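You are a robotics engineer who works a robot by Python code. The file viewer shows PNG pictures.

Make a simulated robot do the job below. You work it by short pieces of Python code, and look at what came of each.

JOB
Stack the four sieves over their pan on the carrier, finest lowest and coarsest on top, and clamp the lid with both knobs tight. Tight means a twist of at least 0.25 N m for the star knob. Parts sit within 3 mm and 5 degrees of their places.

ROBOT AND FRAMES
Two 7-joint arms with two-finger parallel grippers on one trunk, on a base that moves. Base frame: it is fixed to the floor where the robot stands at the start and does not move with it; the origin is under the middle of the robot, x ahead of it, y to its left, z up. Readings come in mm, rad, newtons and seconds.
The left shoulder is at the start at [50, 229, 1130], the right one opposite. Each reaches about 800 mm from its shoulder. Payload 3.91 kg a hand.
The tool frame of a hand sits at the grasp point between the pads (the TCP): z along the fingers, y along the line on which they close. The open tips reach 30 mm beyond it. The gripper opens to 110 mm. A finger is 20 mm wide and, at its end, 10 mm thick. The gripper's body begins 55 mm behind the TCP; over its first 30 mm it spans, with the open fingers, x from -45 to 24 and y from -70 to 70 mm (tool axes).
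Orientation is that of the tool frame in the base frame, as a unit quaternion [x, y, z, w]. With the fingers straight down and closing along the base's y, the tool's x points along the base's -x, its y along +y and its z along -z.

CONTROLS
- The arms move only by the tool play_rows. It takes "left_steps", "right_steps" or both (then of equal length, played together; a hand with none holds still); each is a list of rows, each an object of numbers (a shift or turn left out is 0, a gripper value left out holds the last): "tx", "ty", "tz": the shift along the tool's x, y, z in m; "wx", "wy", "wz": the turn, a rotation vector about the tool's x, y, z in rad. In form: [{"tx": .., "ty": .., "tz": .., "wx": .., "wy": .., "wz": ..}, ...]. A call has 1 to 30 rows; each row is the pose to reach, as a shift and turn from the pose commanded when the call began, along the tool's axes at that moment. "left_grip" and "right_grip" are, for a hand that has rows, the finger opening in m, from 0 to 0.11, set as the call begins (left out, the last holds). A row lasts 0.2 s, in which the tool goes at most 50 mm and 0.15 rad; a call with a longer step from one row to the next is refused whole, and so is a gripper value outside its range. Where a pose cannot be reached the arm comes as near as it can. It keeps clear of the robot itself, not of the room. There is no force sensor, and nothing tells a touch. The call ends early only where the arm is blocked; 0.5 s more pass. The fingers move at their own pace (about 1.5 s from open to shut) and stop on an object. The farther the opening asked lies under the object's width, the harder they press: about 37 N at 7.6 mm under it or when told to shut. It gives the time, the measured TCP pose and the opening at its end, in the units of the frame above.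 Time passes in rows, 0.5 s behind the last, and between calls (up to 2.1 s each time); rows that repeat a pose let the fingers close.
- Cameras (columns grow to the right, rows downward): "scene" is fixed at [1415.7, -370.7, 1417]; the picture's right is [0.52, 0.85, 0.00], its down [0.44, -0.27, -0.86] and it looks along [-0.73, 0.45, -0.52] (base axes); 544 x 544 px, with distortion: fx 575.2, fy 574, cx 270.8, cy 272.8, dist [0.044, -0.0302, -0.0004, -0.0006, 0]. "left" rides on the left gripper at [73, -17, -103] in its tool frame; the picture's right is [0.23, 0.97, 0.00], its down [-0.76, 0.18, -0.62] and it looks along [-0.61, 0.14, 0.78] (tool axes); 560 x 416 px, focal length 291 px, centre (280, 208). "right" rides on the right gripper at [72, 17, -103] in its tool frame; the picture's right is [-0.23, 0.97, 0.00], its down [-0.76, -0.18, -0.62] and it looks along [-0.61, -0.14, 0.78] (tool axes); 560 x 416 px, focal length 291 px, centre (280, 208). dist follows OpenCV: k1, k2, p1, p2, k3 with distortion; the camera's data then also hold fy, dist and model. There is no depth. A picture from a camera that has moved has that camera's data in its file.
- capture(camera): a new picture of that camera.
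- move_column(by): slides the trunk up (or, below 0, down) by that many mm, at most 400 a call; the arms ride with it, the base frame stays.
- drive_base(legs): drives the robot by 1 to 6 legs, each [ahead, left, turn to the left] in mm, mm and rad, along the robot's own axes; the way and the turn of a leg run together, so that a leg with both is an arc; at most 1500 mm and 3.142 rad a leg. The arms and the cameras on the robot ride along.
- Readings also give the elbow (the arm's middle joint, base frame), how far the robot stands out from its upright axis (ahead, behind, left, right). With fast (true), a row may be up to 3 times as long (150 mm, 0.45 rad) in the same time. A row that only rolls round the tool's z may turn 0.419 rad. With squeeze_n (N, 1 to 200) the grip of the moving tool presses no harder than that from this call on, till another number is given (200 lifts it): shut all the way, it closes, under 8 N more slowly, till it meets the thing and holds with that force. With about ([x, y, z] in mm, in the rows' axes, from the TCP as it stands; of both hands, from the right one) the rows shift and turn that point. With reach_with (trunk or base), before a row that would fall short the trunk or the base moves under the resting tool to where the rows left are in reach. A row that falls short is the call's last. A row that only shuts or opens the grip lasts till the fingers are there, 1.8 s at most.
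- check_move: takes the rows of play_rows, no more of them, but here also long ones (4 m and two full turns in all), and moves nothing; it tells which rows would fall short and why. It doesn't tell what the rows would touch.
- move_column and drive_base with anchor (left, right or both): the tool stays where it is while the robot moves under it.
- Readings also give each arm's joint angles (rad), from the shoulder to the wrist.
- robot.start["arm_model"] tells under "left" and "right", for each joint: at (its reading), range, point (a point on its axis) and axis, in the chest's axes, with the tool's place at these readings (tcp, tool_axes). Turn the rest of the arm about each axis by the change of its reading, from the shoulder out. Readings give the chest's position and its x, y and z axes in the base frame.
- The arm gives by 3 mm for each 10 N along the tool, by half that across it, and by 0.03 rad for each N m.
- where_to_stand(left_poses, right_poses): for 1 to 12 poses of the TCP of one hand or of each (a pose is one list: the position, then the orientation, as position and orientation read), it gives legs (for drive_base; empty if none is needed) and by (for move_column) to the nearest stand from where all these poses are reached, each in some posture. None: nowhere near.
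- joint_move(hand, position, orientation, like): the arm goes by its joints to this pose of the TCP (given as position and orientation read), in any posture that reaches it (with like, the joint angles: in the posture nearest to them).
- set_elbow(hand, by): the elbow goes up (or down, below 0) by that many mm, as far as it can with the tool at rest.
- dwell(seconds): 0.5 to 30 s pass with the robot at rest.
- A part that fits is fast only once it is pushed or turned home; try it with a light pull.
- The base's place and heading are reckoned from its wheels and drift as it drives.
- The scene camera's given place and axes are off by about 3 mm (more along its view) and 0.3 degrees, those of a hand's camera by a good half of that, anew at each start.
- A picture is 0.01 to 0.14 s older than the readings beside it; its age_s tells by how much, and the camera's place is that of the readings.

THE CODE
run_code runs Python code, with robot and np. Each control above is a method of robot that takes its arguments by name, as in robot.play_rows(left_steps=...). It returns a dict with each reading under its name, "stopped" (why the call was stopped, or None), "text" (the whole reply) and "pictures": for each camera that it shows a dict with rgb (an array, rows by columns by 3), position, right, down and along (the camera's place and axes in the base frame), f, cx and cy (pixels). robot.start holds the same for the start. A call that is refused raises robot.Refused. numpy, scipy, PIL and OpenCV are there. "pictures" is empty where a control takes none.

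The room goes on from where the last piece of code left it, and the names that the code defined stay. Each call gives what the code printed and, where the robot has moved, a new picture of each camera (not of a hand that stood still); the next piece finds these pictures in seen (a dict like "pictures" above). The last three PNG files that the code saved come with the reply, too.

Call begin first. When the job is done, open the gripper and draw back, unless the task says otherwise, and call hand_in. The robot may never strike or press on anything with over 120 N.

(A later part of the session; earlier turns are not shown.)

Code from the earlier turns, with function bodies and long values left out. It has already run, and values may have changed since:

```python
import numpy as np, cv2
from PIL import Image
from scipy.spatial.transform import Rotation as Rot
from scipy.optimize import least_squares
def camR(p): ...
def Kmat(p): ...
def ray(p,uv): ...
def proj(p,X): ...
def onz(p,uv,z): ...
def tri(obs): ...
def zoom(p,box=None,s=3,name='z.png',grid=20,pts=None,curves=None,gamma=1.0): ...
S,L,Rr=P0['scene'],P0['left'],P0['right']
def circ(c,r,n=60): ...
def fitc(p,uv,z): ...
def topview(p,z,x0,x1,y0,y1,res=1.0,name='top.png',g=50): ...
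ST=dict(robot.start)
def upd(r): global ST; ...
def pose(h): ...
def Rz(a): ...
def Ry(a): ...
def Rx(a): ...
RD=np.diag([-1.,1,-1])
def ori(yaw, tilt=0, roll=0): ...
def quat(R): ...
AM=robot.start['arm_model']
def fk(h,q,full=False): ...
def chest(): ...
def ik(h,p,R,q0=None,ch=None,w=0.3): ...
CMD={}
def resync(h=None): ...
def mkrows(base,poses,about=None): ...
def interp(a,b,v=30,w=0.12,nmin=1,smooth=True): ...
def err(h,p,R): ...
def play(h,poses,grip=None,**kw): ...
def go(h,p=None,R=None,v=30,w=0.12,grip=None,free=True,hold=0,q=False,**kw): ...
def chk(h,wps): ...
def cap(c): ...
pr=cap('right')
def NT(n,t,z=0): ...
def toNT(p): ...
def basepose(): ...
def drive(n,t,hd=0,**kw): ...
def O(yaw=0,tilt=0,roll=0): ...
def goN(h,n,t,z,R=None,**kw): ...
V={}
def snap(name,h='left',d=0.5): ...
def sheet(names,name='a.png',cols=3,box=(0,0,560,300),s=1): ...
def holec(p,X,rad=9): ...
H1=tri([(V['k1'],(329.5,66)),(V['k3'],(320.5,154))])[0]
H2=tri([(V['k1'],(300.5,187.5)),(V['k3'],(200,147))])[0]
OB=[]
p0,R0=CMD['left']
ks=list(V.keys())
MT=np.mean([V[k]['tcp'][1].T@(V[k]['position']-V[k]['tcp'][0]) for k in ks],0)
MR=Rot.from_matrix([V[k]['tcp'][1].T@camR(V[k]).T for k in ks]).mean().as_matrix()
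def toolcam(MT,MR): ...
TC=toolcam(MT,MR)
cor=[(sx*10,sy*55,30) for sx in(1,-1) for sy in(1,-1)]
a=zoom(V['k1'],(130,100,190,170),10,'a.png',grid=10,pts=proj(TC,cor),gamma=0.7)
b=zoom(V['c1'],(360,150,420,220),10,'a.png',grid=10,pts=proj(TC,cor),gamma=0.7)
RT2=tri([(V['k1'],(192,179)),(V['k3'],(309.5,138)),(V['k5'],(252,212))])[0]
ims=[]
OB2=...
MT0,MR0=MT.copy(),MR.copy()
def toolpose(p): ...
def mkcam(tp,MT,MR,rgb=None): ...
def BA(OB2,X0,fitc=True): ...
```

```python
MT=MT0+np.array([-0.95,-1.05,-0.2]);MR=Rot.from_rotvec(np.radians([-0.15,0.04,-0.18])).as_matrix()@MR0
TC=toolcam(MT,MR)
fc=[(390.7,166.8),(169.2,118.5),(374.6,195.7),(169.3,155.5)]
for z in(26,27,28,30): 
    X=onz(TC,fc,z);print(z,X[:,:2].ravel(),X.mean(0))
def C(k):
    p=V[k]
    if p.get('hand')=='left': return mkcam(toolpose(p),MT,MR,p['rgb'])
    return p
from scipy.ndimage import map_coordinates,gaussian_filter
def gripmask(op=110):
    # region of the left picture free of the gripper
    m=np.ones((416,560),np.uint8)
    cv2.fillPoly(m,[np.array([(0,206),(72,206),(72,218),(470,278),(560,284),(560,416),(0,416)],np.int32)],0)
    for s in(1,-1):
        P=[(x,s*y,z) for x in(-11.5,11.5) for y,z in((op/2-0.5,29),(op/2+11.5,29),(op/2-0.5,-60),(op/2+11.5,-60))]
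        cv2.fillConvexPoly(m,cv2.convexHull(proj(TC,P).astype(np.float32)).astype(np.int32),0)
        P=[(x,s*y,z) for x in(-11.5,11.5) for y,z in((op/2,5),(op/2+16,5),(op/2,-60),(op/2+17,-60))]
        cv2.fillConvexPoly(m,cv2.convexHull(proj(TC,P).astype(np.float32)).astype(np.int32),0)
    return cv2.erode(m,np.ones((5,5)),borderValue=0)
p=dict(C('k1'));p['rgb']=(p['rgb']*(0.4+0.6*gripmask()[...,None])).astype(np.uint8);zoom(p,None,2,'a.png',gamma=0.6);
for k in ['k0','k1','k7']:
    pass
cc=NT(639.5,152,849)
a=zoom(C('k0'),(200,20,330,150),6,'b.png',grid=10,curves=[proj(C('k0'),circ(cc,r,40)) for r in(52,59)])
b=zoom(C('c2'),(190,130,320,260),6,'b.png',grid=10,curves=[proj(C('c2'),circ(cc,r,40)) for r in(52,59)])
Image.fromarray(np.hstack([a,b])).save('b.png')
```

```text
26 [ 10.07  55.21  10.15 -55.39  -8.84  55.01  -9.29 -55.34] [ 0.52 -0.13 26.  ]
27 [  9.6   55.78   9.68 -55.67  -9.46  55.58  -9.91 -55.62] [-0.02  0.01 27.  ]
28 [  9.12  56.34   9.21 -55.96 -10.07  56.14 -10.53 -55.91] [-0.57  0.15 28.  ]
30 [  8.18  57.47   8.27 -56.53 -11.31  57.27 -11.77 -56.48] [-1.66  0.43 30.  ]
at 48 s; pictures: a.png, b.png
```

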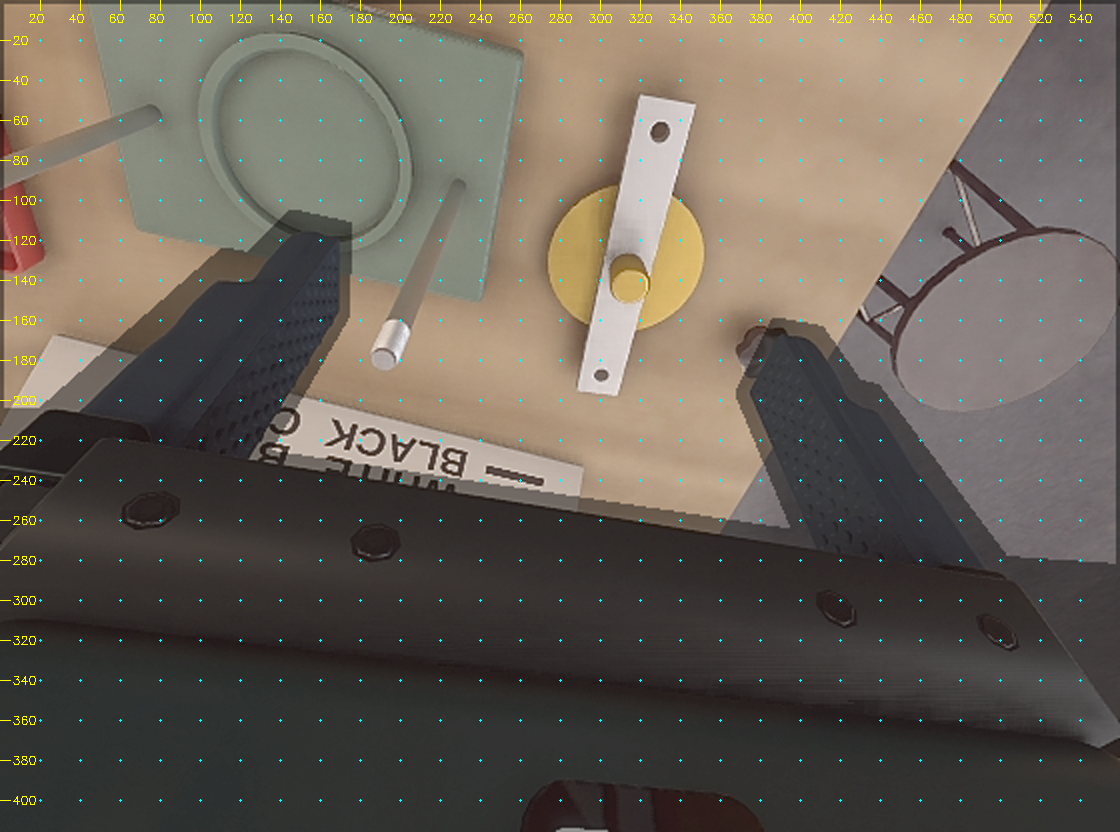

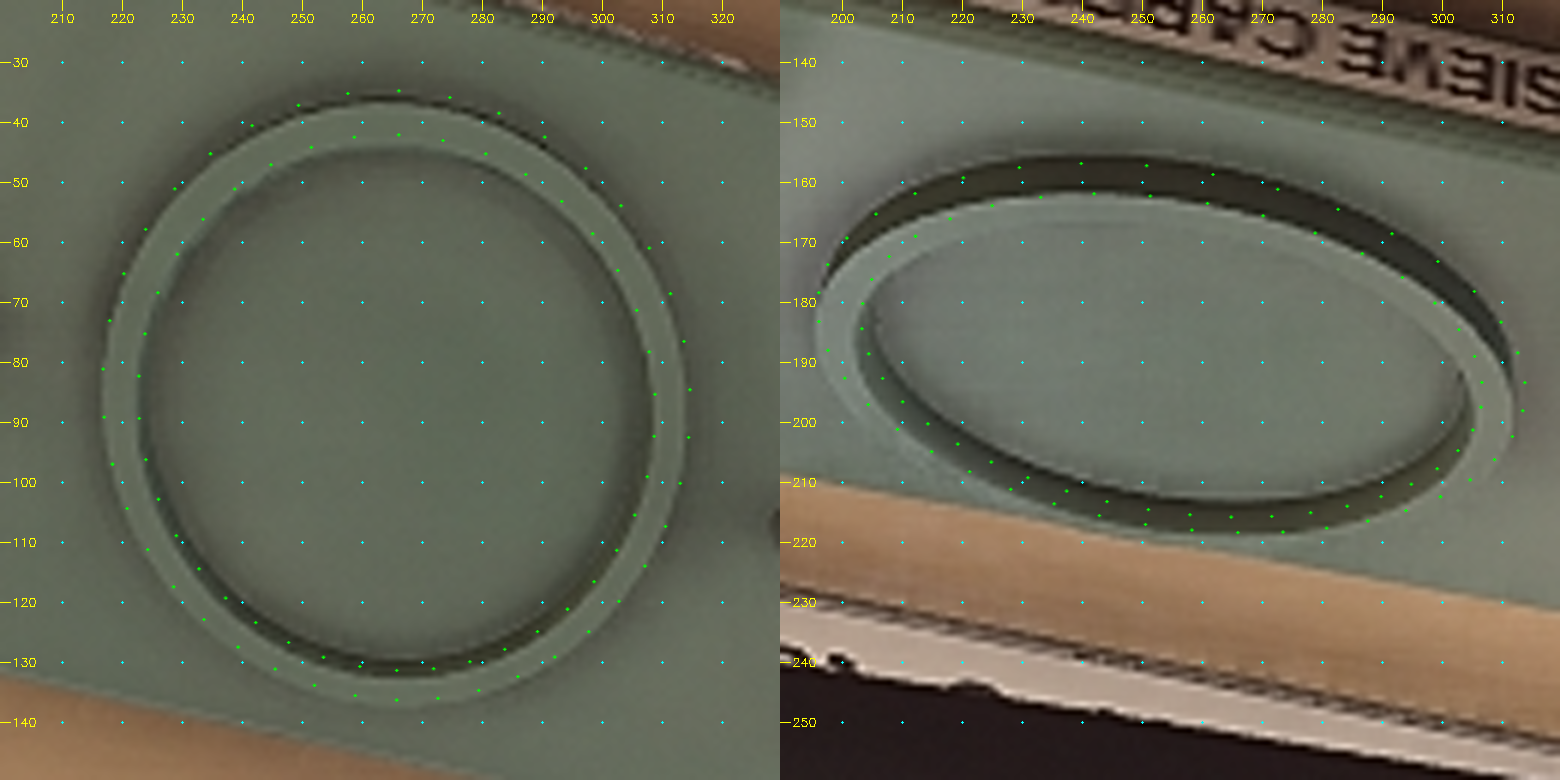

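```python
def cpts(c,r,ang,ax=None):
    P=np.c_[r*np.cos(ang),r*np.sin(ang),np.zeros(len(ang))]
    if ax is not None: P=P@ax.T
    return P+np.array(c,float)
def edges(p,c,r,pol,a0=-180,a1=180,w=3,col=(1/3,1/3,1/3),mask=None,thr=3,n=None,ax=None,near=False):
    # angles in degrees from the direction that faces the camera; pol = sign of the gradient outward in the picture
    d=p['position']-c
    if ax is not None: d=ax.T@d
    b=np.arctan2(d[1],d[0]);n=n or max(int((a1-a0)/3),4)
    ang=b+np.radians(np.linspace(a0,a1,n))
    uv=proj(p,cpts(c,r,ang,ax));tg=proj(p,cpts(c,r,ang+1e-3,ax))-uv;tg/=np.linalg.norm(tg,axis=1,keepdims=True)
    nr=np.c_[tg[:,1],-tg[:,0]];nr*=np.sign(((proj(p,cpts(c,r+.1,ang,ax))-uv)*nr).sum(1))[:,None]
    g=gaussian_filter(p['rgb'].astype(float)@np.array(col),0.6);H,W=g.shape
    s=np.arange(-w-.5,w+.51,0.25);out=[]
    for i in range(n):
        u,v=uv[i]
        if not(3<u<W-4 and 3<v<H-4): continue
        if mask is not None and not mask[int(round(v)),int(round(u))]: continue
        pr=np.mean([map_coordinates(g,[v+s*nr[i,1]+k*tg[i,1],u+s*nr[i,0]+k*tg[i,0]],order=1) for k in(-1,0,1)],0)
        dg=(pr[4:]-pr[:-4]);dg=np.abs(dg) if pol==0 else dg*pol;ss=s[2:-2]
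        j=np.argmax(dg)
        if j==0 or j==len(dg)-1 or dg[j]<thr: continue
        k=np.arange(max(j-3,0),min(j+4,len(dg)));wt=np.clip(dg[k]-0.6*dg[j],0,None);o=(ss[k]*wt).sum()/wt.sum()
        out.append((ang[i],*(uv[i]+o*nr[i]),*nr[i]))
    return np.array(out).reshape(-1,5)
def fitmodel(items,x0,ws=(4,2.5,1.5,1.5),prior=None,verbose=True):
    # items: (cam, fun(x)->(c,r[,ax]), dict of edge options)
    x=np.array(x0,float)
    for w in ws:
        E=[]
        for p,fn,o in items:
            m=fn(x);E.append(edges(p,m[0],m[1],w=w,ax=m[2] if len(m)>2 else None,**o))
        def f(x):
            res=[]
            for (p,fn,o),e in zip(items,E):
                if len(e):
                    m=fn(x);res.append(((proj(p,cpts(m[0],m[1],e[:,0],m[2] if len(m)>2 else None))-e[:,1:3])*e[:,3:5]).sum(1))
            if prior is not None: res.append(np.atleast_1d(prior(x)))
            return np.concatenate(res)
        r=least_squares(f,x,loss='soft_l1' if w>2 else 'cauchy',f_scale=0.4,diff_step=None,x_scale=1.0);x=r.x
    if verbose: print('  fit n',[len(e) for e in E],'med res %.2f'%np.median(np.abs(r.fun)))
    return x,E
M110=gripmask()
def ringitems(p,fn,mask=M110):
    # fn(x)->(centre of ring top, r_out, r_in, height)
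    dz=np.array([0,0,1.])
    return [(p,lambda x:(fn(x)[0],fn(x)[1]),dict(pol=-1,a0=-70,a1=70,mask=mask)),(p,lambda x:(fn(x)[0],fn(x)[2]),dict(pol=1,a0=105,a1=255,mask=mask))]
items=[]
for k in['c0','c1','c2','k0','k1','k4','k5','k7']:
    items+=ringitems(C(k),lambda x:(x[:3],x[3],x[4]))
x,E=fitmodel(items,[*NT(641,152,850),58.5,51.5]);print(toNT(x[:3]),x[3:])
p=C('c2');x2,E=fitmodel(ringitems(p,lambda y:(y[:3],x[3],x[4]))+[(p,lambda y:(y[:3]-[0,0,y[3]],x[3]),dict(pol=1,a0=-60,a1=60)),(p,lambda y:(y[:3]-[0,0,y[3]],x[4]),dict(pol=-1,a0=120,a1=240))],[*x[:3],7]);print(toNT(x2[:3]),x2[3])
zoom(p,(190,130,320,260),8,'b.png',grid=10,curves=[e[:,1:3] for e in E]);
RING=x.copy()
```

```text
fit n [46, 50, 46, 50, 46, 50, 46, 50, 46, 32, 29, 33, 43, 43, 40, 46] med res 0.16
[639.67 151.64 853.17] [57.65 51.61]
  fit n [46, 50, 40, 40] med res 0.15
[640.58 151.45 852.61] 7.206679282185094
at 48 s; pictures: b.png
```

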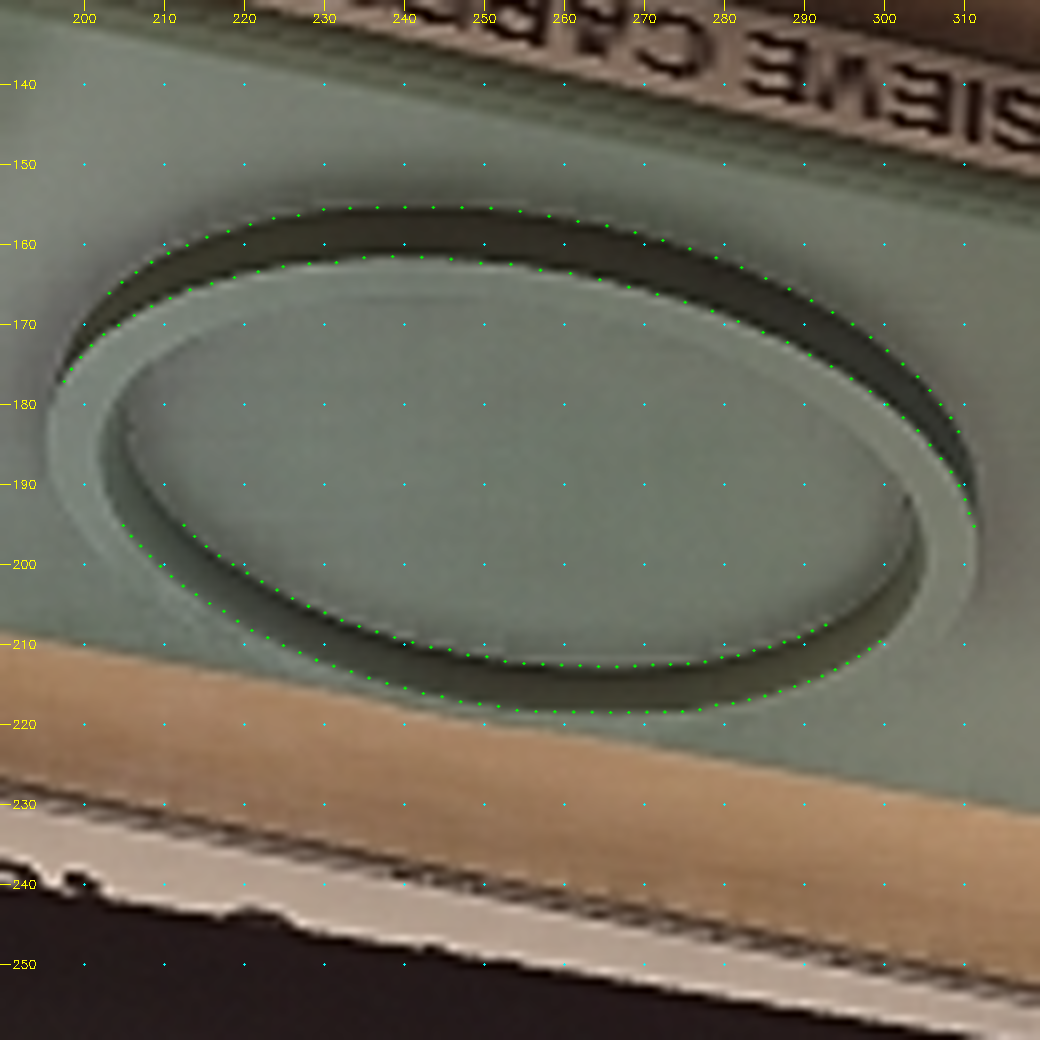

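```python
def boxl(x0,x1,y0,y1,z0,z1,n=12):
    P=[];s=np.linspace(0,1,n)
    for y in(y0,y1):
        for z in(z0,z1): P+=[(x0+(x1-x0)*a,y,z) for a in s]
    for x in(x0,x1):
        for z in(z0,z1): P+=[(x,y0+(y1-y0)*a,z) for a in np.linspace(0,1,3*n)]
        for y in(y0,y1): P+=[(x,y,z0+(z1-z0)*a) for a in s]
    return np.array(P)
B=np.vstack([boxl(-24,24,-70,70,-85,-55),boxl(-30,30,-70,70,-125,-124)])
a=zoom(S,(80,0,200,170),6,'a.png',grid=0,curves=[proj(S,np.array([489.6,-59,1113.7])+B@RD.T)],gamma=0.7)
b=zoom(S,(220,0,340,170),6,'a.png',grid=0,curves=[proj(S,np.array([313.7,315,1077.5])+B@RD.T)],gamma=0.7)
Image.fromarray(np.hstack([a,b])).save('a.png')
print('lockers',[toNT(x) for x in onz(pr,[(186,0),(134,47),(30,140),(0,165)],0)])
print('leg L',toNT(onz(pr,(532,106),0)))
```

```text
lockers [array([-654.57, -334.12,    0.  ]), array([-651.71, -629.17,    0.  ]), array([ -648.81, -1285.13,     0.  ]), array([ -654.43, -1488.09,     0.  ])]
leg L [500.79 475.06   0.  ]
at 48 s; pictures: a.png
```

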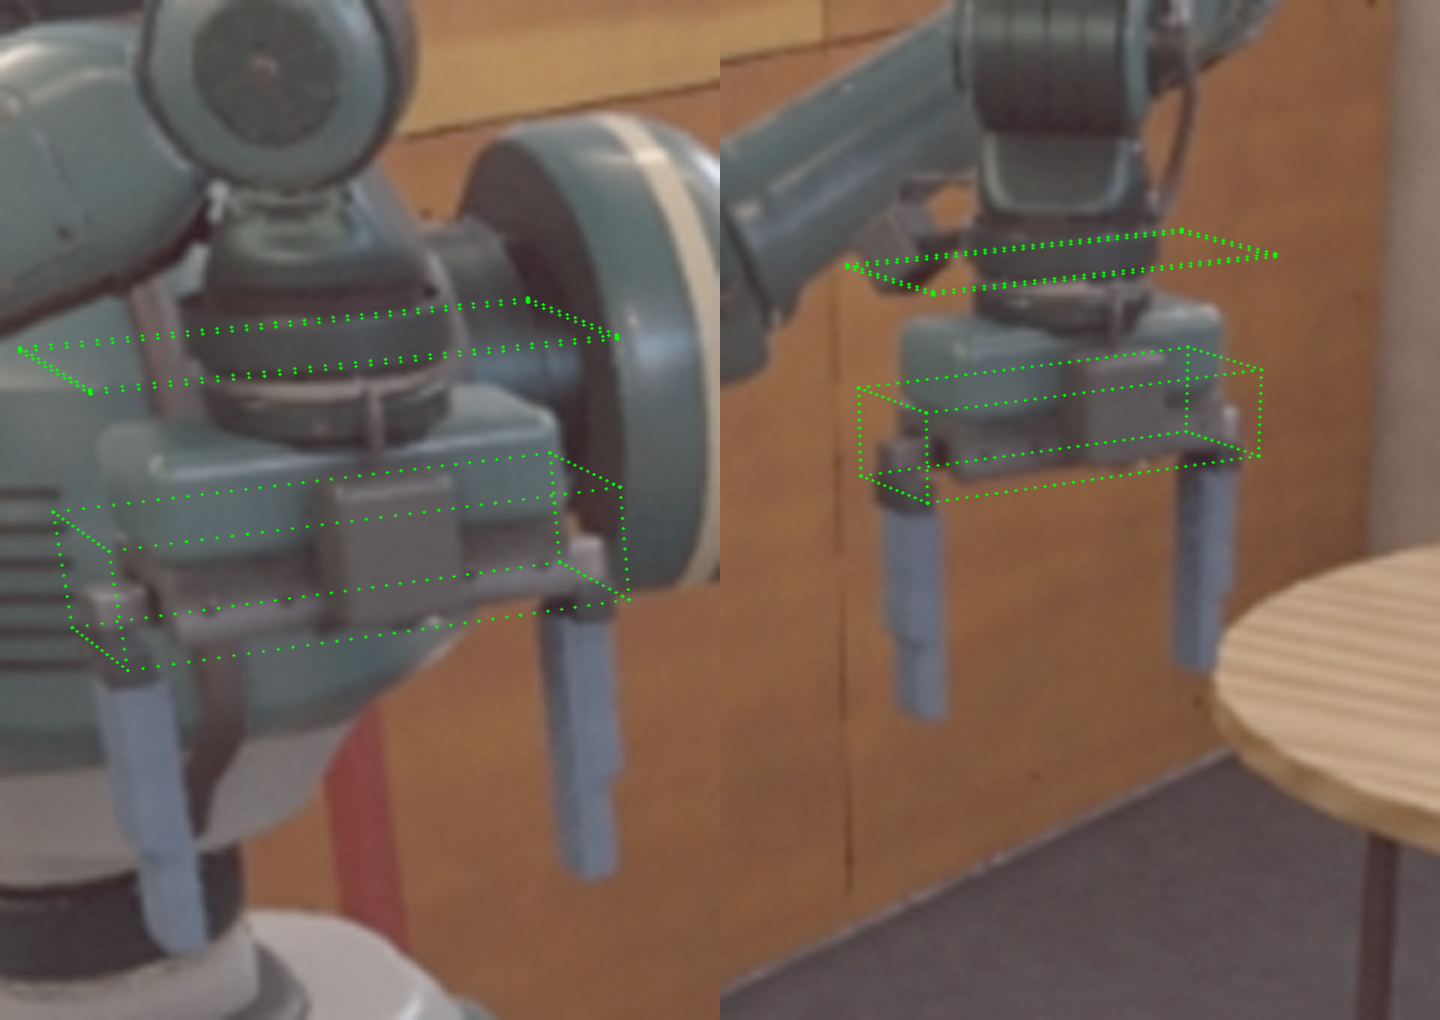

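```python
def meas(h):
    # mean of reading and joint model (model offset unknown, so reading only for position)
    return pose(h)
goN('left',540,180,1130,O(0,0))
r=drive(120,-540)
goN('left',540,-284,1000,O(0,0));snap('s0')
goN('left',560,-284,930,O(0,0));snap('s1')
goN('left',480,-284,880,O(0,35));snap('s2')
zoom(V['s1'],(120,20,440,280),4,'a.png',grid=20);
c=zoom(V['s2'],(140,90,420,270),5,'b.png',grid=20);
```

```text
left NT [ 539.11  178.32 1128.8 ] err [-0.89 -1.68 -1.2 ] [ 0.02 -0.11 -0.03] open 110.1 q [-0.68  2.28  1.02  1.78  2.13 -1.63  0.78]
base (array([ 125.25, -532.39]), np.float64(0.638255647216976)) chest z 1130.5 out [465.0, 295.0, 526.0, 564.0]
left NT [ 539.73 -281.95  999.9 ] err [-0.27  2.05 -0.1 ] [-0.   -0.    0.31] open 110.1 q [-0.87  2.25  0.89  1.96  1.93 -1.33  0.88]
left NT [ 559.54 -285.    930.4 ] err [-0.46 -1.    0.4 ] [-0.02  0.11 -0.27] open 110.1 q [-1.    2.33  0.79  1.9   1.85 -1.14  0.86]
left NT [ 484.81 -281.74  882.6 ] err [4.81 2.26 2.6 ] [-0.69  1.43 -0.17] open 110.1 q [-0.97  2.12  0.46  2.51  0.56 -1.01  1.8 ]
at 62 s; pictures: scene, right, left, a.png, b.png
```

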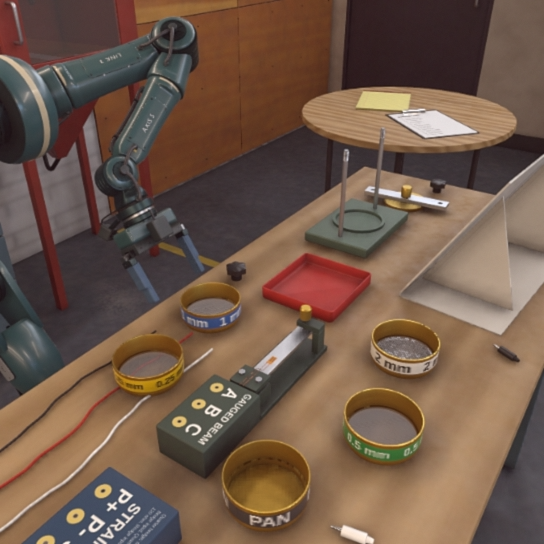

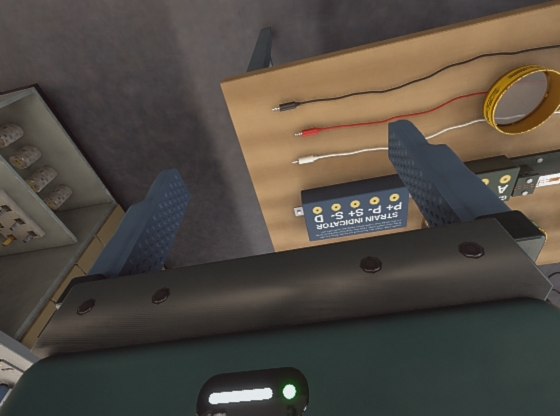

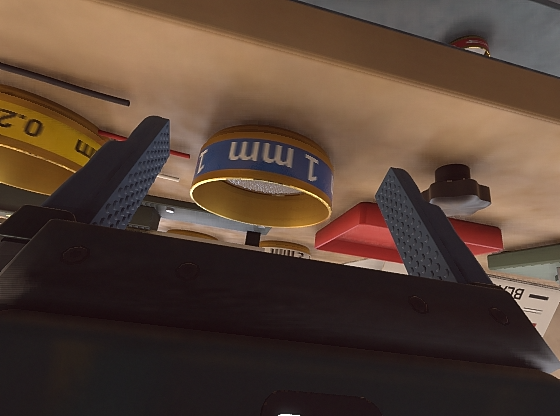

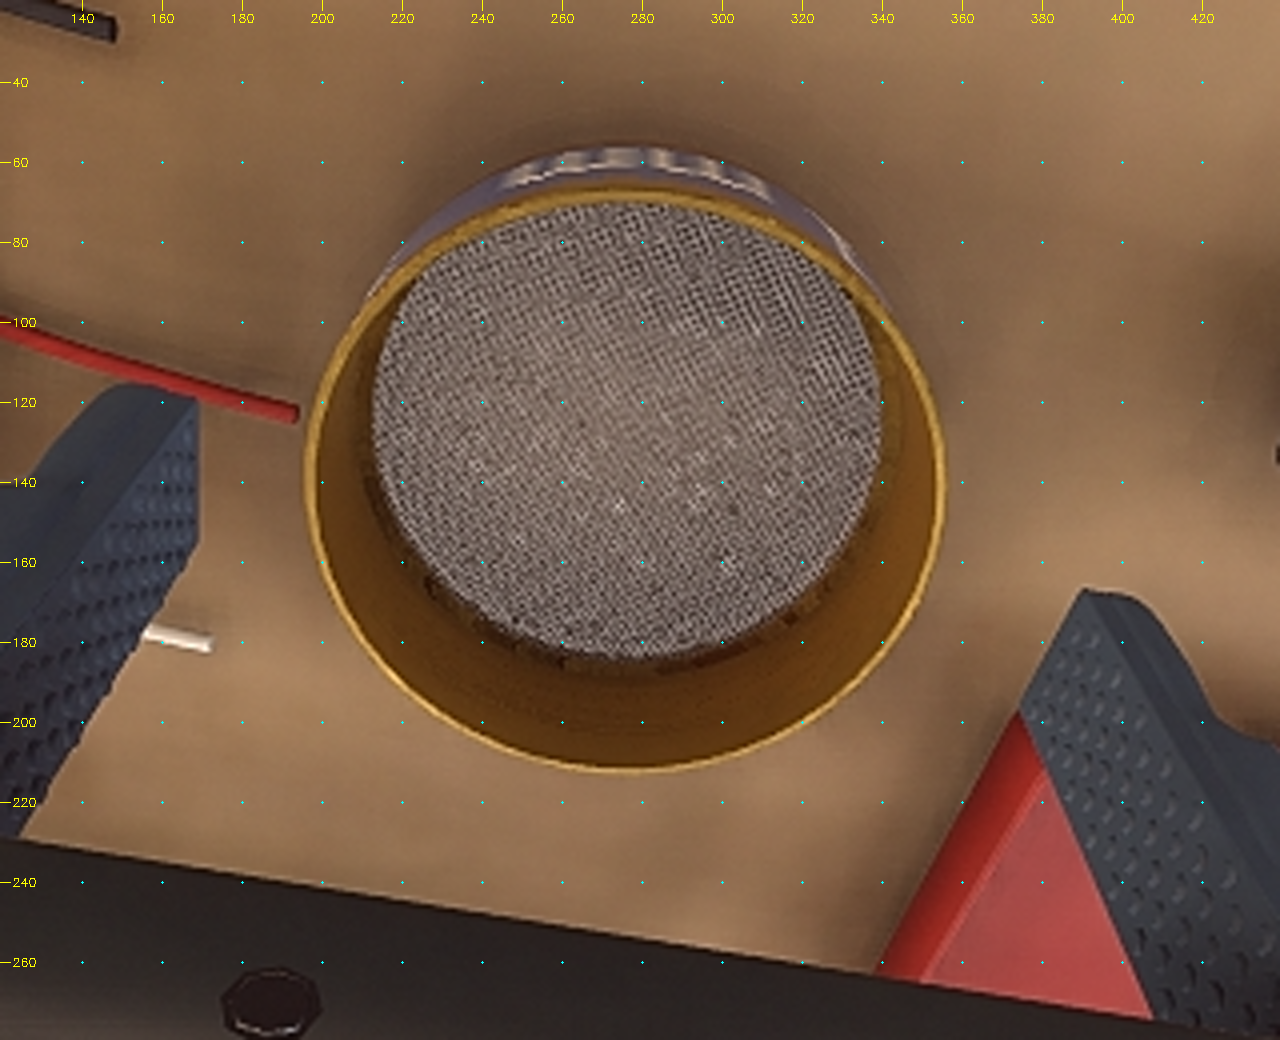

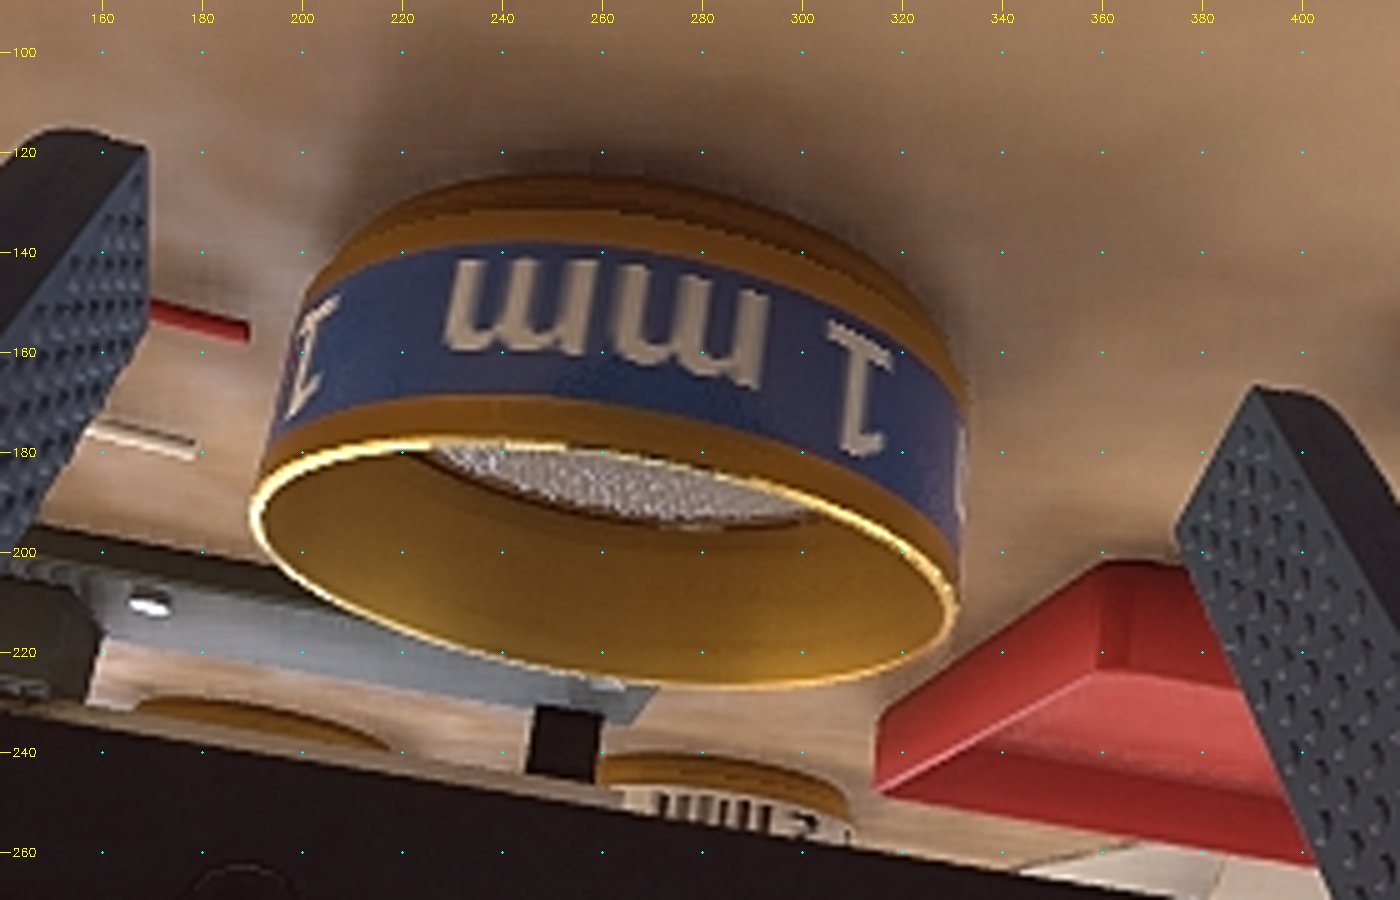

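```python
YEL=(0.7,0.3,-1.0)
c0=tri([(C('s1'),(275.5,142)),(C('s2'),(260.5,204))])[0];print(toNT(c0))
dz=np.array([0,0,1.])
items=[]
for k in('s0','s1','s2'):
    items+=[(C(k),lambda x:(x[:3],x[3]),dict(pol=-1,col=YEL,mask=M110,a0=80,a1=280)),(C(k),lambda x:(x[:3],x[4]),dict(pol=1,mask=M110,a0=70,a1=290)),(C(k),lambda x:(x[:3],x[4]),dict(pol=1,col=YEL,mask=M110,a0=-30,a1=30))]
items+=[(C('s2'),lambda x:(x[:3],x[3]),dict(pol=-1,mask=M110,a0=-80,a1=80)),(C('s1'),lambda x:(x[:3],x[3]),dict(pol=-1,mask=M110,a0=-80,a1=80))]
x,E=fitmodel(items,[*c0,50.5,48.5]);print(toNT(x[:3]),x[3:])
xs1=x.copy()
p=C('s2')
cur=[proj(p,cpts(x[:3]-dz*h,r,np.radians(np.arange(0,360,6)))) for h,r in((0,x[3]),(0,x[4]))]
def hz(p,uv,c,r):
    d=ray(p,uv)[0];o=p['position']-c;A=d[:2]@d[:2];B=2*o[:2]@d[:2];Cc=o[:2]@o[:2]-r*r
    t=(-B-np.sqrt(B*B-4*A*Cc))/(2*A);return (o+t*d)[2]
print('label top/bot, body bottom',[hz(p,uv,x[:3],x[3]) for uv in((250,169),(250,137.5),(250,131.3))],'skirt',[hz(p,(255,124.3),x[:3],r) for r in(46,47,48)])
zoom(p,(180,110,345,235),9,'a.png',grid=10,curves=cur,gamma=0.6);
p=C('s1');zoom(p,(180,45,370,225),7,'b.png',grid=10,curves=[proj(p,cpts(x[:3]-dz*h,r,np.radians(np.arange(0,360,6)))) for h,r in((0,x[3]),(0,x[4]))]);
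print('wire ends',tri([(C('s1'),(193.5,123)),(C('s2'),(189,156))]),tri([(C('s1'),(171.5,181)),(C('s2'),(178.5,179.5))]))
```

```text
[ 570.44 -284.99  860.47]
  fit n [9, 13, 3, 5, 13, 9, 61, 73, 20, 53, 24] med res 0.29
[ 569.93 -283.6   863.21] [50.57 48.53]
label top/bot, body bottom [np.float64(-5.368235995955487), np.float64(-26.011812575646175), np.float64(-30.301830130146243)] skirt [np.float64(-38.52556712576505), np.float64(-37.823451714007234), np.float64(-37.12286424819169)]
wire ends (array([675.19, -72.1 , 826.81]), [[0.6, 0.2], [-0.6, -0.1]]) (array([732.59, -63.25, 826.67]), [[0.8, 0.2], [-0.7, -0.1]])
at 62 s; pictures: a.png, b.png
```

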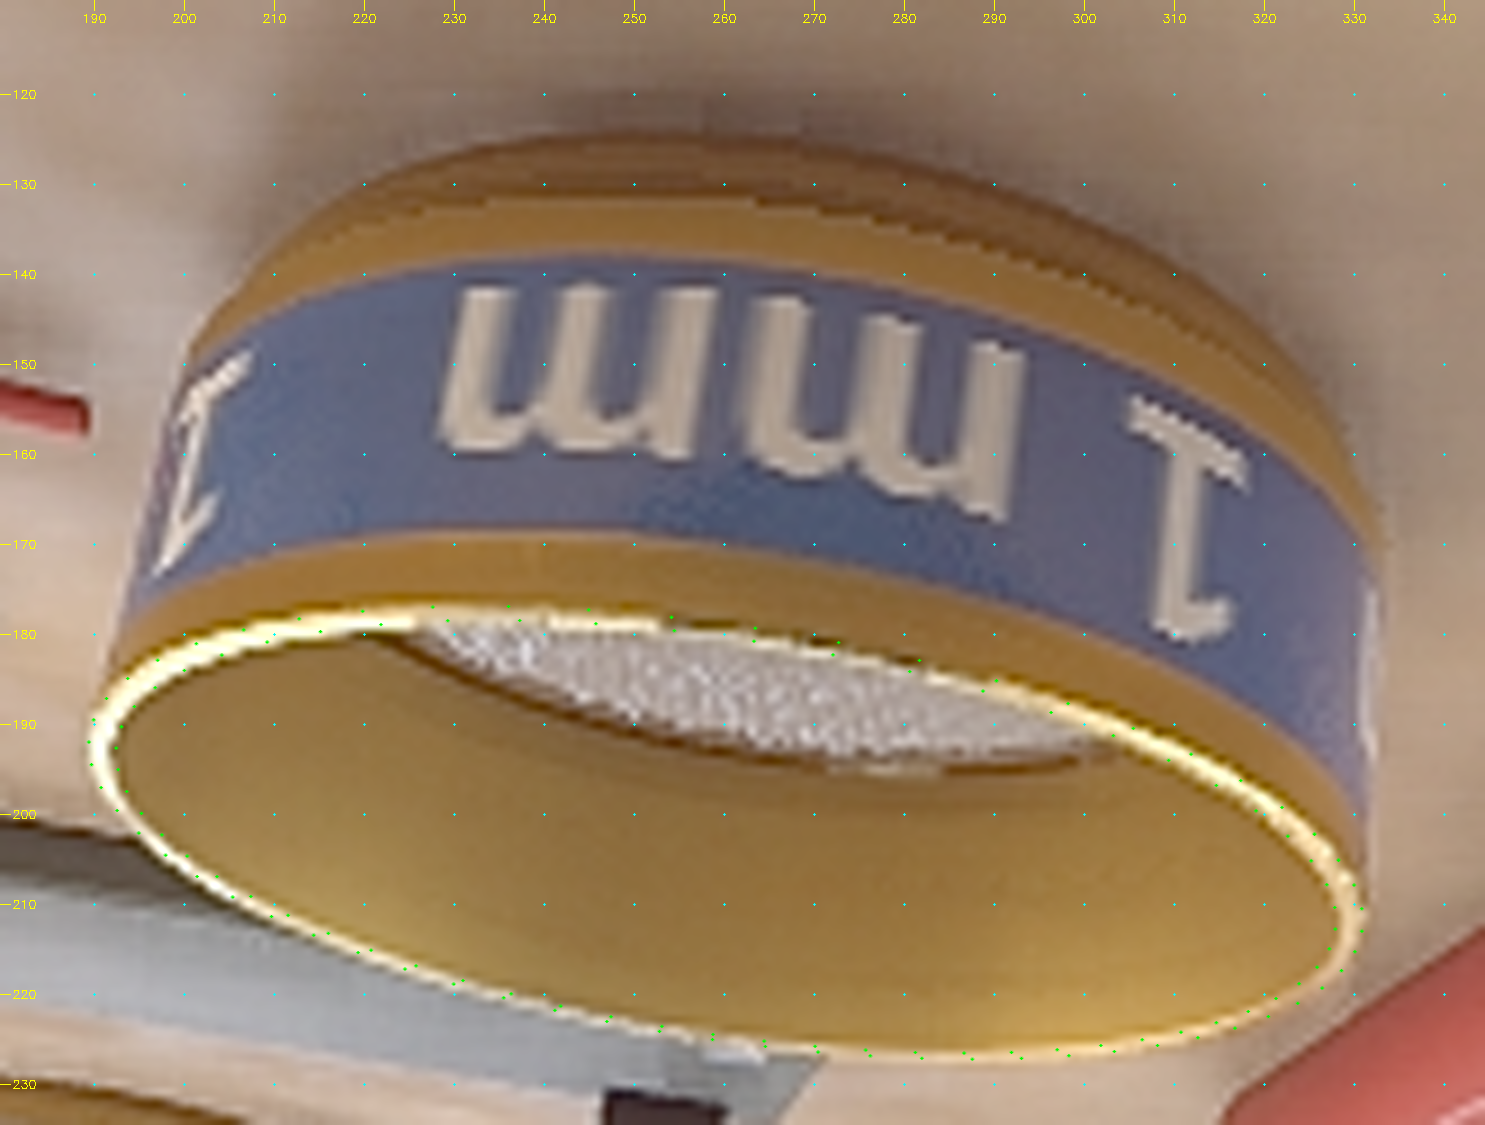

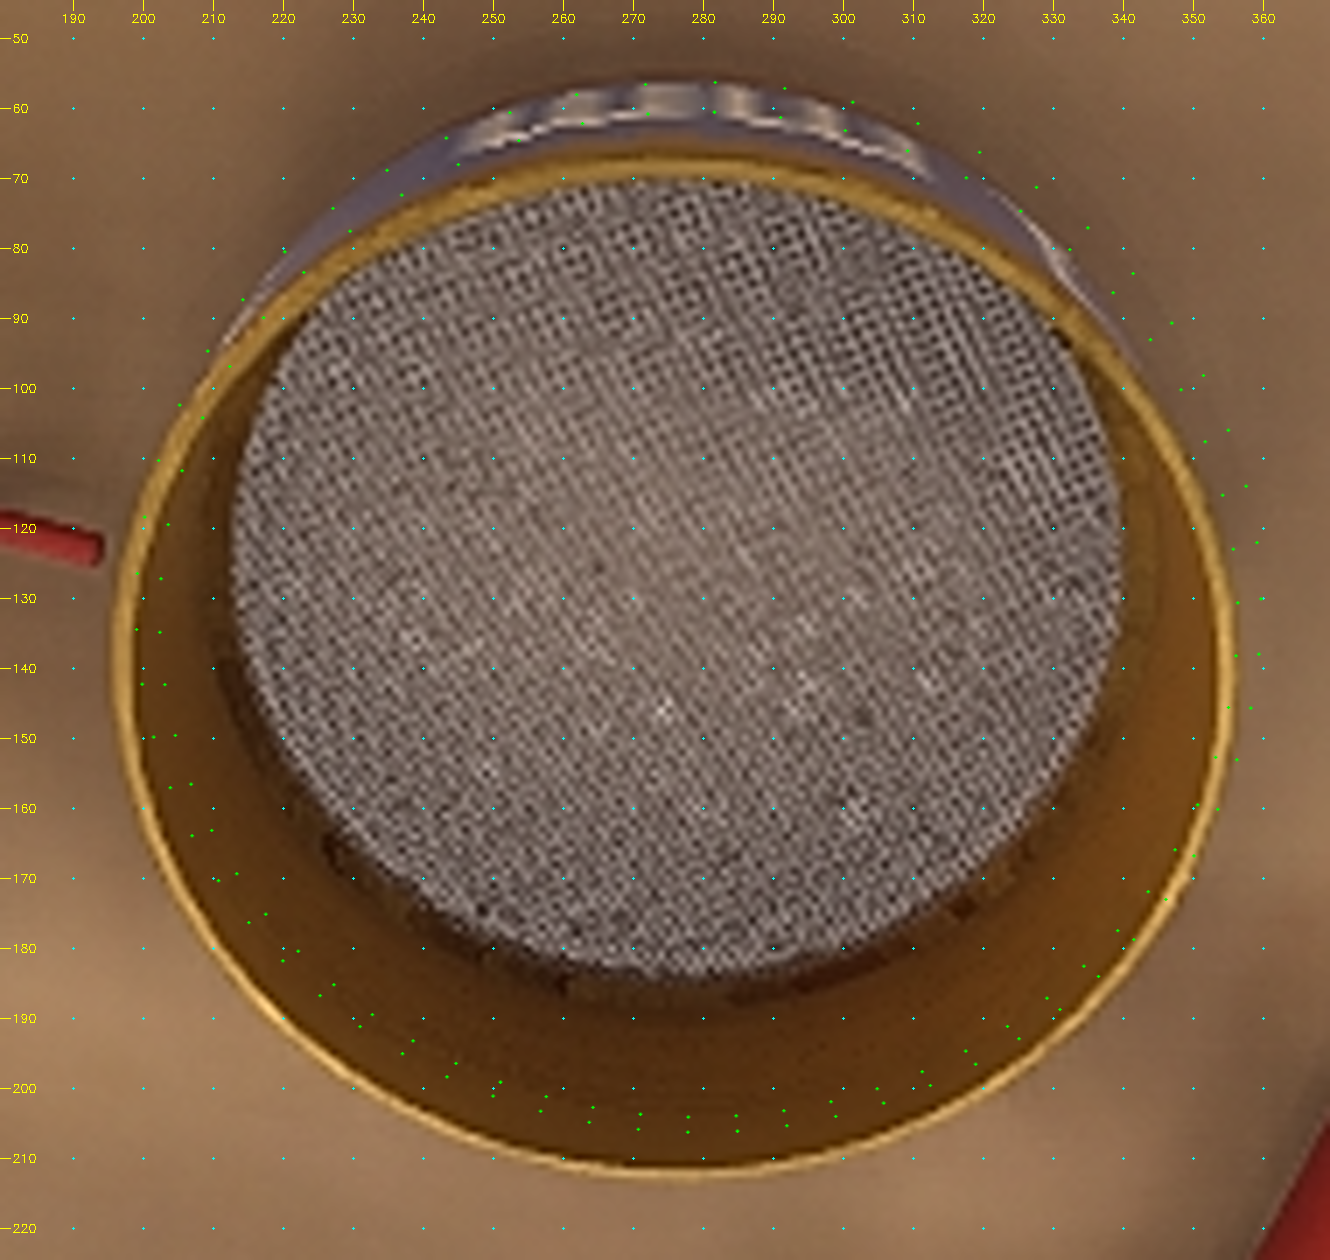

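```python
def feat(p):
    if '_f' not in p:
        im=p['rgb'].astype(float);y=(im[...,0]+im[...,1])/2-0.3*im[...,2]
        p['_f']=y;p['_r']=gaussian_filter(y,0.9)-gaussian_filter(y,3)
    return p['_f'],p['_r']
_edges0=edges
def edges(p,c,r,pol,a0=-180,a1=180,w=3,mask=None,n=None,ax=None,**kw):
    if pol!='r': return _edges0(p,c,r,pol,a0=a0,a1=a1,w=w,mask=mask,n=n,ax=ax,**kw)
    d=p['position']-c
    if ax is not None: d=ax.T@d
    b=np.arctan2(d[1],d[0]);n=n or max(int((a1-a0)/3),4);ang=b+np.radians(np.linspace(a0,a1,n))
    uv=proj(p,cpts(c,r,ang,ax));tg=proj(p,cpts(c,r,ang+1e-3,ax))-uv;tg/=np.linalg.norm(tg,axis=1,keepdims=True);nr=np.c_[tg[:,1],-tg[:,0]]
    g=feat(p)[0];H,W=g.shape;out=[]
    wd=np.abs(((proj(p,cpts(c,r+1,ang,ax))-proj(p,cpts(c,r-1,ang,ax)))*nr).sum(1))
    for i in range(n):
        u,v=uv[i]
        if not(3<u<W-4 and 3<v<H-4): continue
        if mask is not None and not mask[int(round(v)),int(round(u))]: continue
        h=int(round(max(wd[i],1.5)/2/0.25));m=int(w/0.25);s=np.arange(-m-h-3,m+h+4)*0.25
        pr=np.mean([map_coordinates(g,[v+s*nr[i,1]+k*tg[i,1],u+s*nr[i,0]+k*tg[i,0]],order=1) for k in(-1,0,1)],0)
        dg=pr[6:]-pr[:-6];up=dg[:len(dg)-2*h];dn=-dg[2*h:];ss=s[3+h:len(s)-3-h]
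        sc=np.sqrt(np.clip(up,0,None)*np.clip(dn,0,None));j=np.argmax(sc)
        if j==0 or j==len(sc)-1 or sc[j]<5: continue
        k=np.arange(max(j-3,0),min(j+4,len(sc)));wt=np.clip(sc[k]-0.6*sc[j],0,None);o=(ss[k]*wt).sum()/wt.sum()
        out.append((ang[i],*(uv[i]+o*nr[i]),*nr[i]))
    return np.array(out).reshape(-1,5)
RM=49.6
def coarse(p,c,r=RM,span=15,step=0.75,zs=(0,),mask=None,ax=None):
    g=np.clip(feat(p)[1],-12,12)*(1 if mask is None else mask);ang=np.linspace(0,2*np.pi,90,endpoint=False);B=cpts([0,0,0],r,ang,ax)
    d=np.arange(-span,span+.01,step);D=np.array([(a,b,z) for a in d for b in d for z in zs])
    if ax is not None: D=D@ax.T
    uv=proj(p,(c+D[:,None,:]+B[None]).reshape(-1,3));sc=map_coordinates(g,[uv[:,1],uv[:,0]],order=1).reshape(len(D),-1).mean(1)
    j=np.argmax(sc);return c+D[j],sc[j]
def rimfit(p,c,span=15,zs=(0,),mask=M110,ax=None,fixz=False,show=None,r=RM):
    c1,sc=coarse(p,np.array(c,float),r=r,span=span,zs=zs,mask=mask,ax=ax)
    if fixz:
        x,E=fitmodel([(p,lambda x:(np.r_[x,c[2]],r,ax),dict(pol='r',mask=mask))],c1[:2],ws=(3,2,1.5));x=np.r_[x,c[2]]
    else: x,E=fitmodel([(p,lambda x:(x,r,ax),dict(pol='r',mask=mask))],c1,ws=(3,2,1.5))
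    if show:
        uv=proj(p,cpts(x,r,np.radians(np.arange(0,360,6)),ax));lo=uv.min(0)-25;hi=uv.max(0)+25
        zoom(p,(*lo,*hi),max(2,int(1000/(hi-lo).max())),show,curves=[uv])
    return x
items=[]
for k in('s0','s1','s2'):
    y=rimfit(C(k),NT(571,-285,862),zs=(-3,0,3));print(k,toNT(y));items.append((C(k),lambda x:(x[:3],x[3]),dict(pol='r',mask=M110)))
x,E=fitmodel(items,[*y,RM],ws=(6,4,2,2));print(toNT(x[:3]),x[3])
y=rimfit(C('s1'),NT(571,-285,862),zs=(-3,0,3),show='a.png')
```

```text
fit n [120] med res 0.12
s0 [ 573.7  -283.88  868.92]
  fit n [120] med res 0.10
s1 [ 574.39 -284.79  866.62]
  fit n [120] med res 0.13
s2 [ 569.75 -283.65  863.37]
  fit n [120, 120, 120] med res 0.29
[ 577.37 -283.51  860.89] 51.26856790021211
  fit n [120] med res 0.10
at 62 s; pictures: a.png
```

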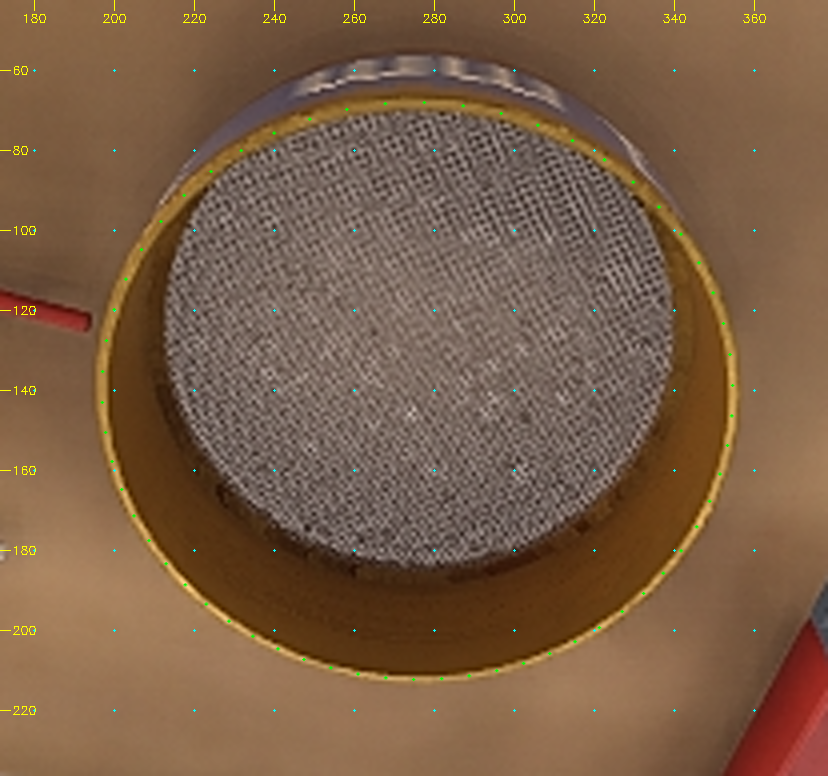

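```python
goN('left',520,-284,930,O(0,10))
goN('left',560,-330,930,O(65,0));snap('s3')
goN('left',560,-240,930,O(-65,0));snap('s4')
goN('left',540,-460,930,O(0,5));snap('s5')
RM=51.2;items=[]
for k in('s0','s1','s2','s3','s4'):
    y=rimfit(C(k),NT(577,-284,861),r=RM);print(k,toNT(y));items.append((C(k),lambda x:(x[:3],x[3]),dict(pol='r',mask=M110)))
x,E=fitmodel(items,[*y,RM],ws=(6,4,2,2));print(toNT(x[:3]),x[3])
zoom(V['s5'],(120,40,440,280),4,'a.png',grid=20,gamma=0.7);
```

```text
left NT [ 520.08 -286.54  928.7 ] err [ 0.08 -2.54 -1.3 ] [ 0.16  0.3  -0.4 ] open 110.1 q [-0.75  2.34  0.52  2.19  1.66 -0.89  1.11]
left NT [ 560.86 -330.51  930.6 ] err [ 0.86 -0.51  0.6 ] [-0.24 -0.24  0.44] open 110.1 q [-0.94  2.52  0.7   1.9   1.97 -1.01  2.07]
left NT [ 560.37 -239.37  930.  ] err [0.37 0.63 0.  ] [-0.07  0.15 -0.11] open 110.1 q [-0.94  2.24  0.72  1.87  1.85 -1.16 -0.39]
!! short [-19.    51.24  -0.1 ] [  0.18   1.15 -15.54] t: 74.2
left_position: [662.8, -144.6, 929.9]
left_orientation: [-0.077, 0.996, 0.007, 0.034]
left_opening: 110.1
left_joint angles: [-1.152, 2.562, 1.044, 1.962, 1.737, -1.155, 0.991]
left_elbow: [445.2, 39.9, 1227.9]
left hand out of reach, approached as far as the arm can: row 9 (row 9: joint 1, 2 at its end (1 is at the shoulder); short by 10.0 mm and 0.035 rad)
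right_position: [731.2, -577.3, 1222.0]
right_orientation: [-0.216, 0.976, -0.001, 0.0]
right_opening: 110.2
right_joint angles: [2.721, 1.087, -1.943, 1.911, -0.843, 2.014, -2.251]
right_elbow: [650.0, -831.9, 1270.9]
left joints allow a turn about the tool's z of: [4.014, -1.92]
trunk travel left (down, up): [-350.0, 153.0]
robot x, y, heading: [334.1, -433.3, 0.437]
stands out: [464.0, 295.0, 454.0, 563.0]
chest position: [333.7, -432.6, 1129.2]
chest axes: [[0.9077, 0.4196, 0.0], [-0.4196, 0.9077, 0.0], [0.0, 0.0, 1.0]]
Traceback (most recent call last):
  File "code22", line 5, in <module>
    goN('left',540,-460,930,O(0,5));snap('s5')
    ~~~^^^^^^^^^^^^^^^^^^^^^^^^^^^^
  File "code10", line 4, in goN
    r=go(h,NT(n,t,z),R,q=True,**kw)
  File "code6", line 36, in go
    r=play(h,interp(CMD[h],(p,R),v,w)+[(p,R)]*hold,grip,**kw)
  File "code6", line 31, in play
    print('!! short',e,ew,r['text']);resync(h);raise RuntimeError('short')
                                               ^^^^^^^^^^^^^^^^^^^^^^^^^^^
RuntimeError: short
at 74 s; pictures: scene, left
```

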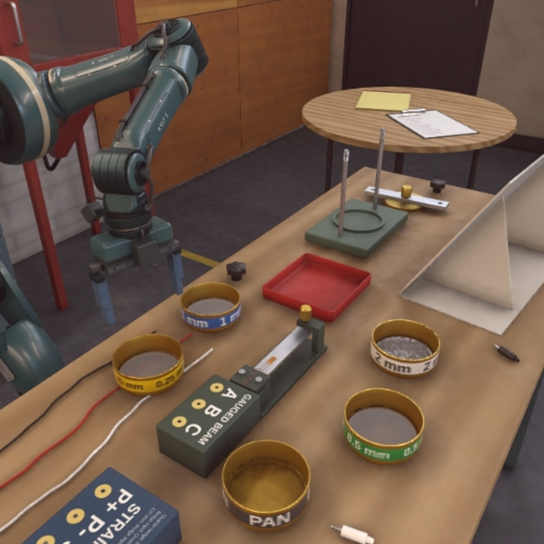

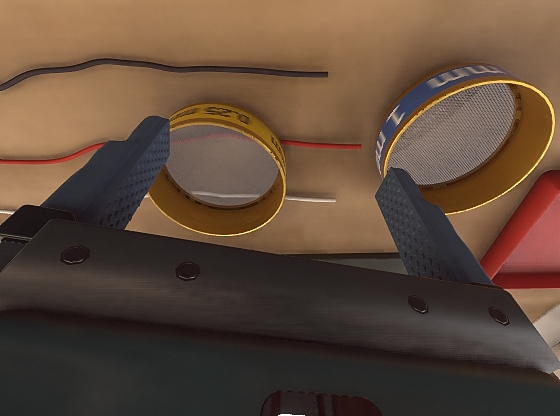

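```python
snap('s5')
RM=51.2;items=[]
for k in('s0','s1','s2','s3','s4','s5'):
    y=rimfit(C(k),NT(577,-284,861),r=RM);print(k,toNT(y));items.append((C(k),lambda x:(x[:3],x[3]),dict(pol='r',mask=M110)))
x,E=fitmodel(items,[*y,RM],ws=(6,4,2,2));print(toNT(x[:3]),x[3])
y=rimfit(C('s5'),NT(597,-459,861),r=x[3],show='a.png');print('s025',toNT(y))
def ikall(h,p,R,ch=None,n=25,seed=0):
    rg=np.array(AM[h]['range']);rs=np.random.RandomState(seed);out=[]
    c,Cc=ch if ch is not None else chest();pl=Cc.T@(np.array(p)-c);Rl=Cc.T@R;mid=rg.mean(1);hw=(rg[:,1]-rg[:,0])/2
    def f(q):
        a,b=fk(h,q);return np.r_[a-pl,200*Rot.from_matrix(b@Rl.T).as_rotvec(),1.0*(np.abs(q-mid)/hw)**4]
    for i in range(n):
        r=least_squares(f,mid+0.9*hw*rs.uniform(-1,1,7),bounds=(rg[:,0],rg[:,1]),max_nfev=80)
        if np.linalg.norm(r.fun[:6])<0.5 and not any(np.abs(r.x-o[0]).max()<0.35 for o in out): out.append((r.x,(hw-np.abs(r.x-mid)).min(),fk(h,r.x,True)[2][3]))
    return sorted(out,key=lambda o:-o[1])
I3=(np.zeros(3),np.eye(3))
for p in([450,229,-260],[550,229,-180],[450,100,-260],[450,229,-60]):
    print(p)
    for o in ikall('left',p,ori(0),I3,12)[:5]: print('  ',o[0],round(o[1],2),o[2])
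```

```text
fit n [120] med res 0.12
s0 [ 577.12 -283.36  861.33]
  fit n [120] med res 0.10
s1 [ 577.16 -284.21  861.21]
  fit n [120] med res 0.13
s2 [ 576.22 -283.12  861.22]
  fit n [120] med res 0.11
s3 [ 577.02 -284.33  861.93]
  fit n [120] med res 0.13
s4 [ 576.83 -284.43  861.53]
  fit n [84] med res 0.12
s5 [ 576.43 -284.31  862.11]
  fit n [120, 120, 120, 120, 120, 84] med res 0.30
[ 576.99 -284.07  861.44] 51.27773073386917
  fit n [93] med res 0.07
s025 [ 595.59 -456.57  861.25]
[450, 229, -260]
   [ 1.51  0.89 -1.72  1.82 -1.65  1.39 -2.2 ] 0.62 [261.12 456.46 -14.88]
   [ 1.23  0.88 -1.35  1.82  1.35 -1.58  0.92] 0.43 [251.95 455.35 -67.19]
   [-1.1   2.47  0.7   1.82 -1.3   0.95 -2.24] 0.05 [281.06 411.52  99.13]
[550, 229, -180]
   [ 1.71  0.66 -1.76  1.36 -1.44  1.49 -2.46] 0.52 [305.55 402.96  31.01]
   [ 1.67  0.66 -1.69  1.36  1.66 -1.53  0.69] 0.48 [305.73 404.07  21.95]
[450, 100, -260]
   [ 1.56  0.52 -1.78  1.73 -1.61  1.36 -1.93] 0.65 [328.08 367.43  -6.23]
   [ 1.49  0.53 -1.69  1.73  1.48 -1.42  1.21] 0.58 [325.82 370.   -23.92]
[450, 229, -60]
   [ 2.1   0.84 -1.86  1.76 -1.21  1.62 -2.27] 0.38 [244.   446.91 106.82]
   [ 2.1   0.84 -1.85  1.76  1.93 -1.63  0.88] 0.38 [244.11 446.96 106.5 ]
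at 75 s; pictures: scene, a.png
```

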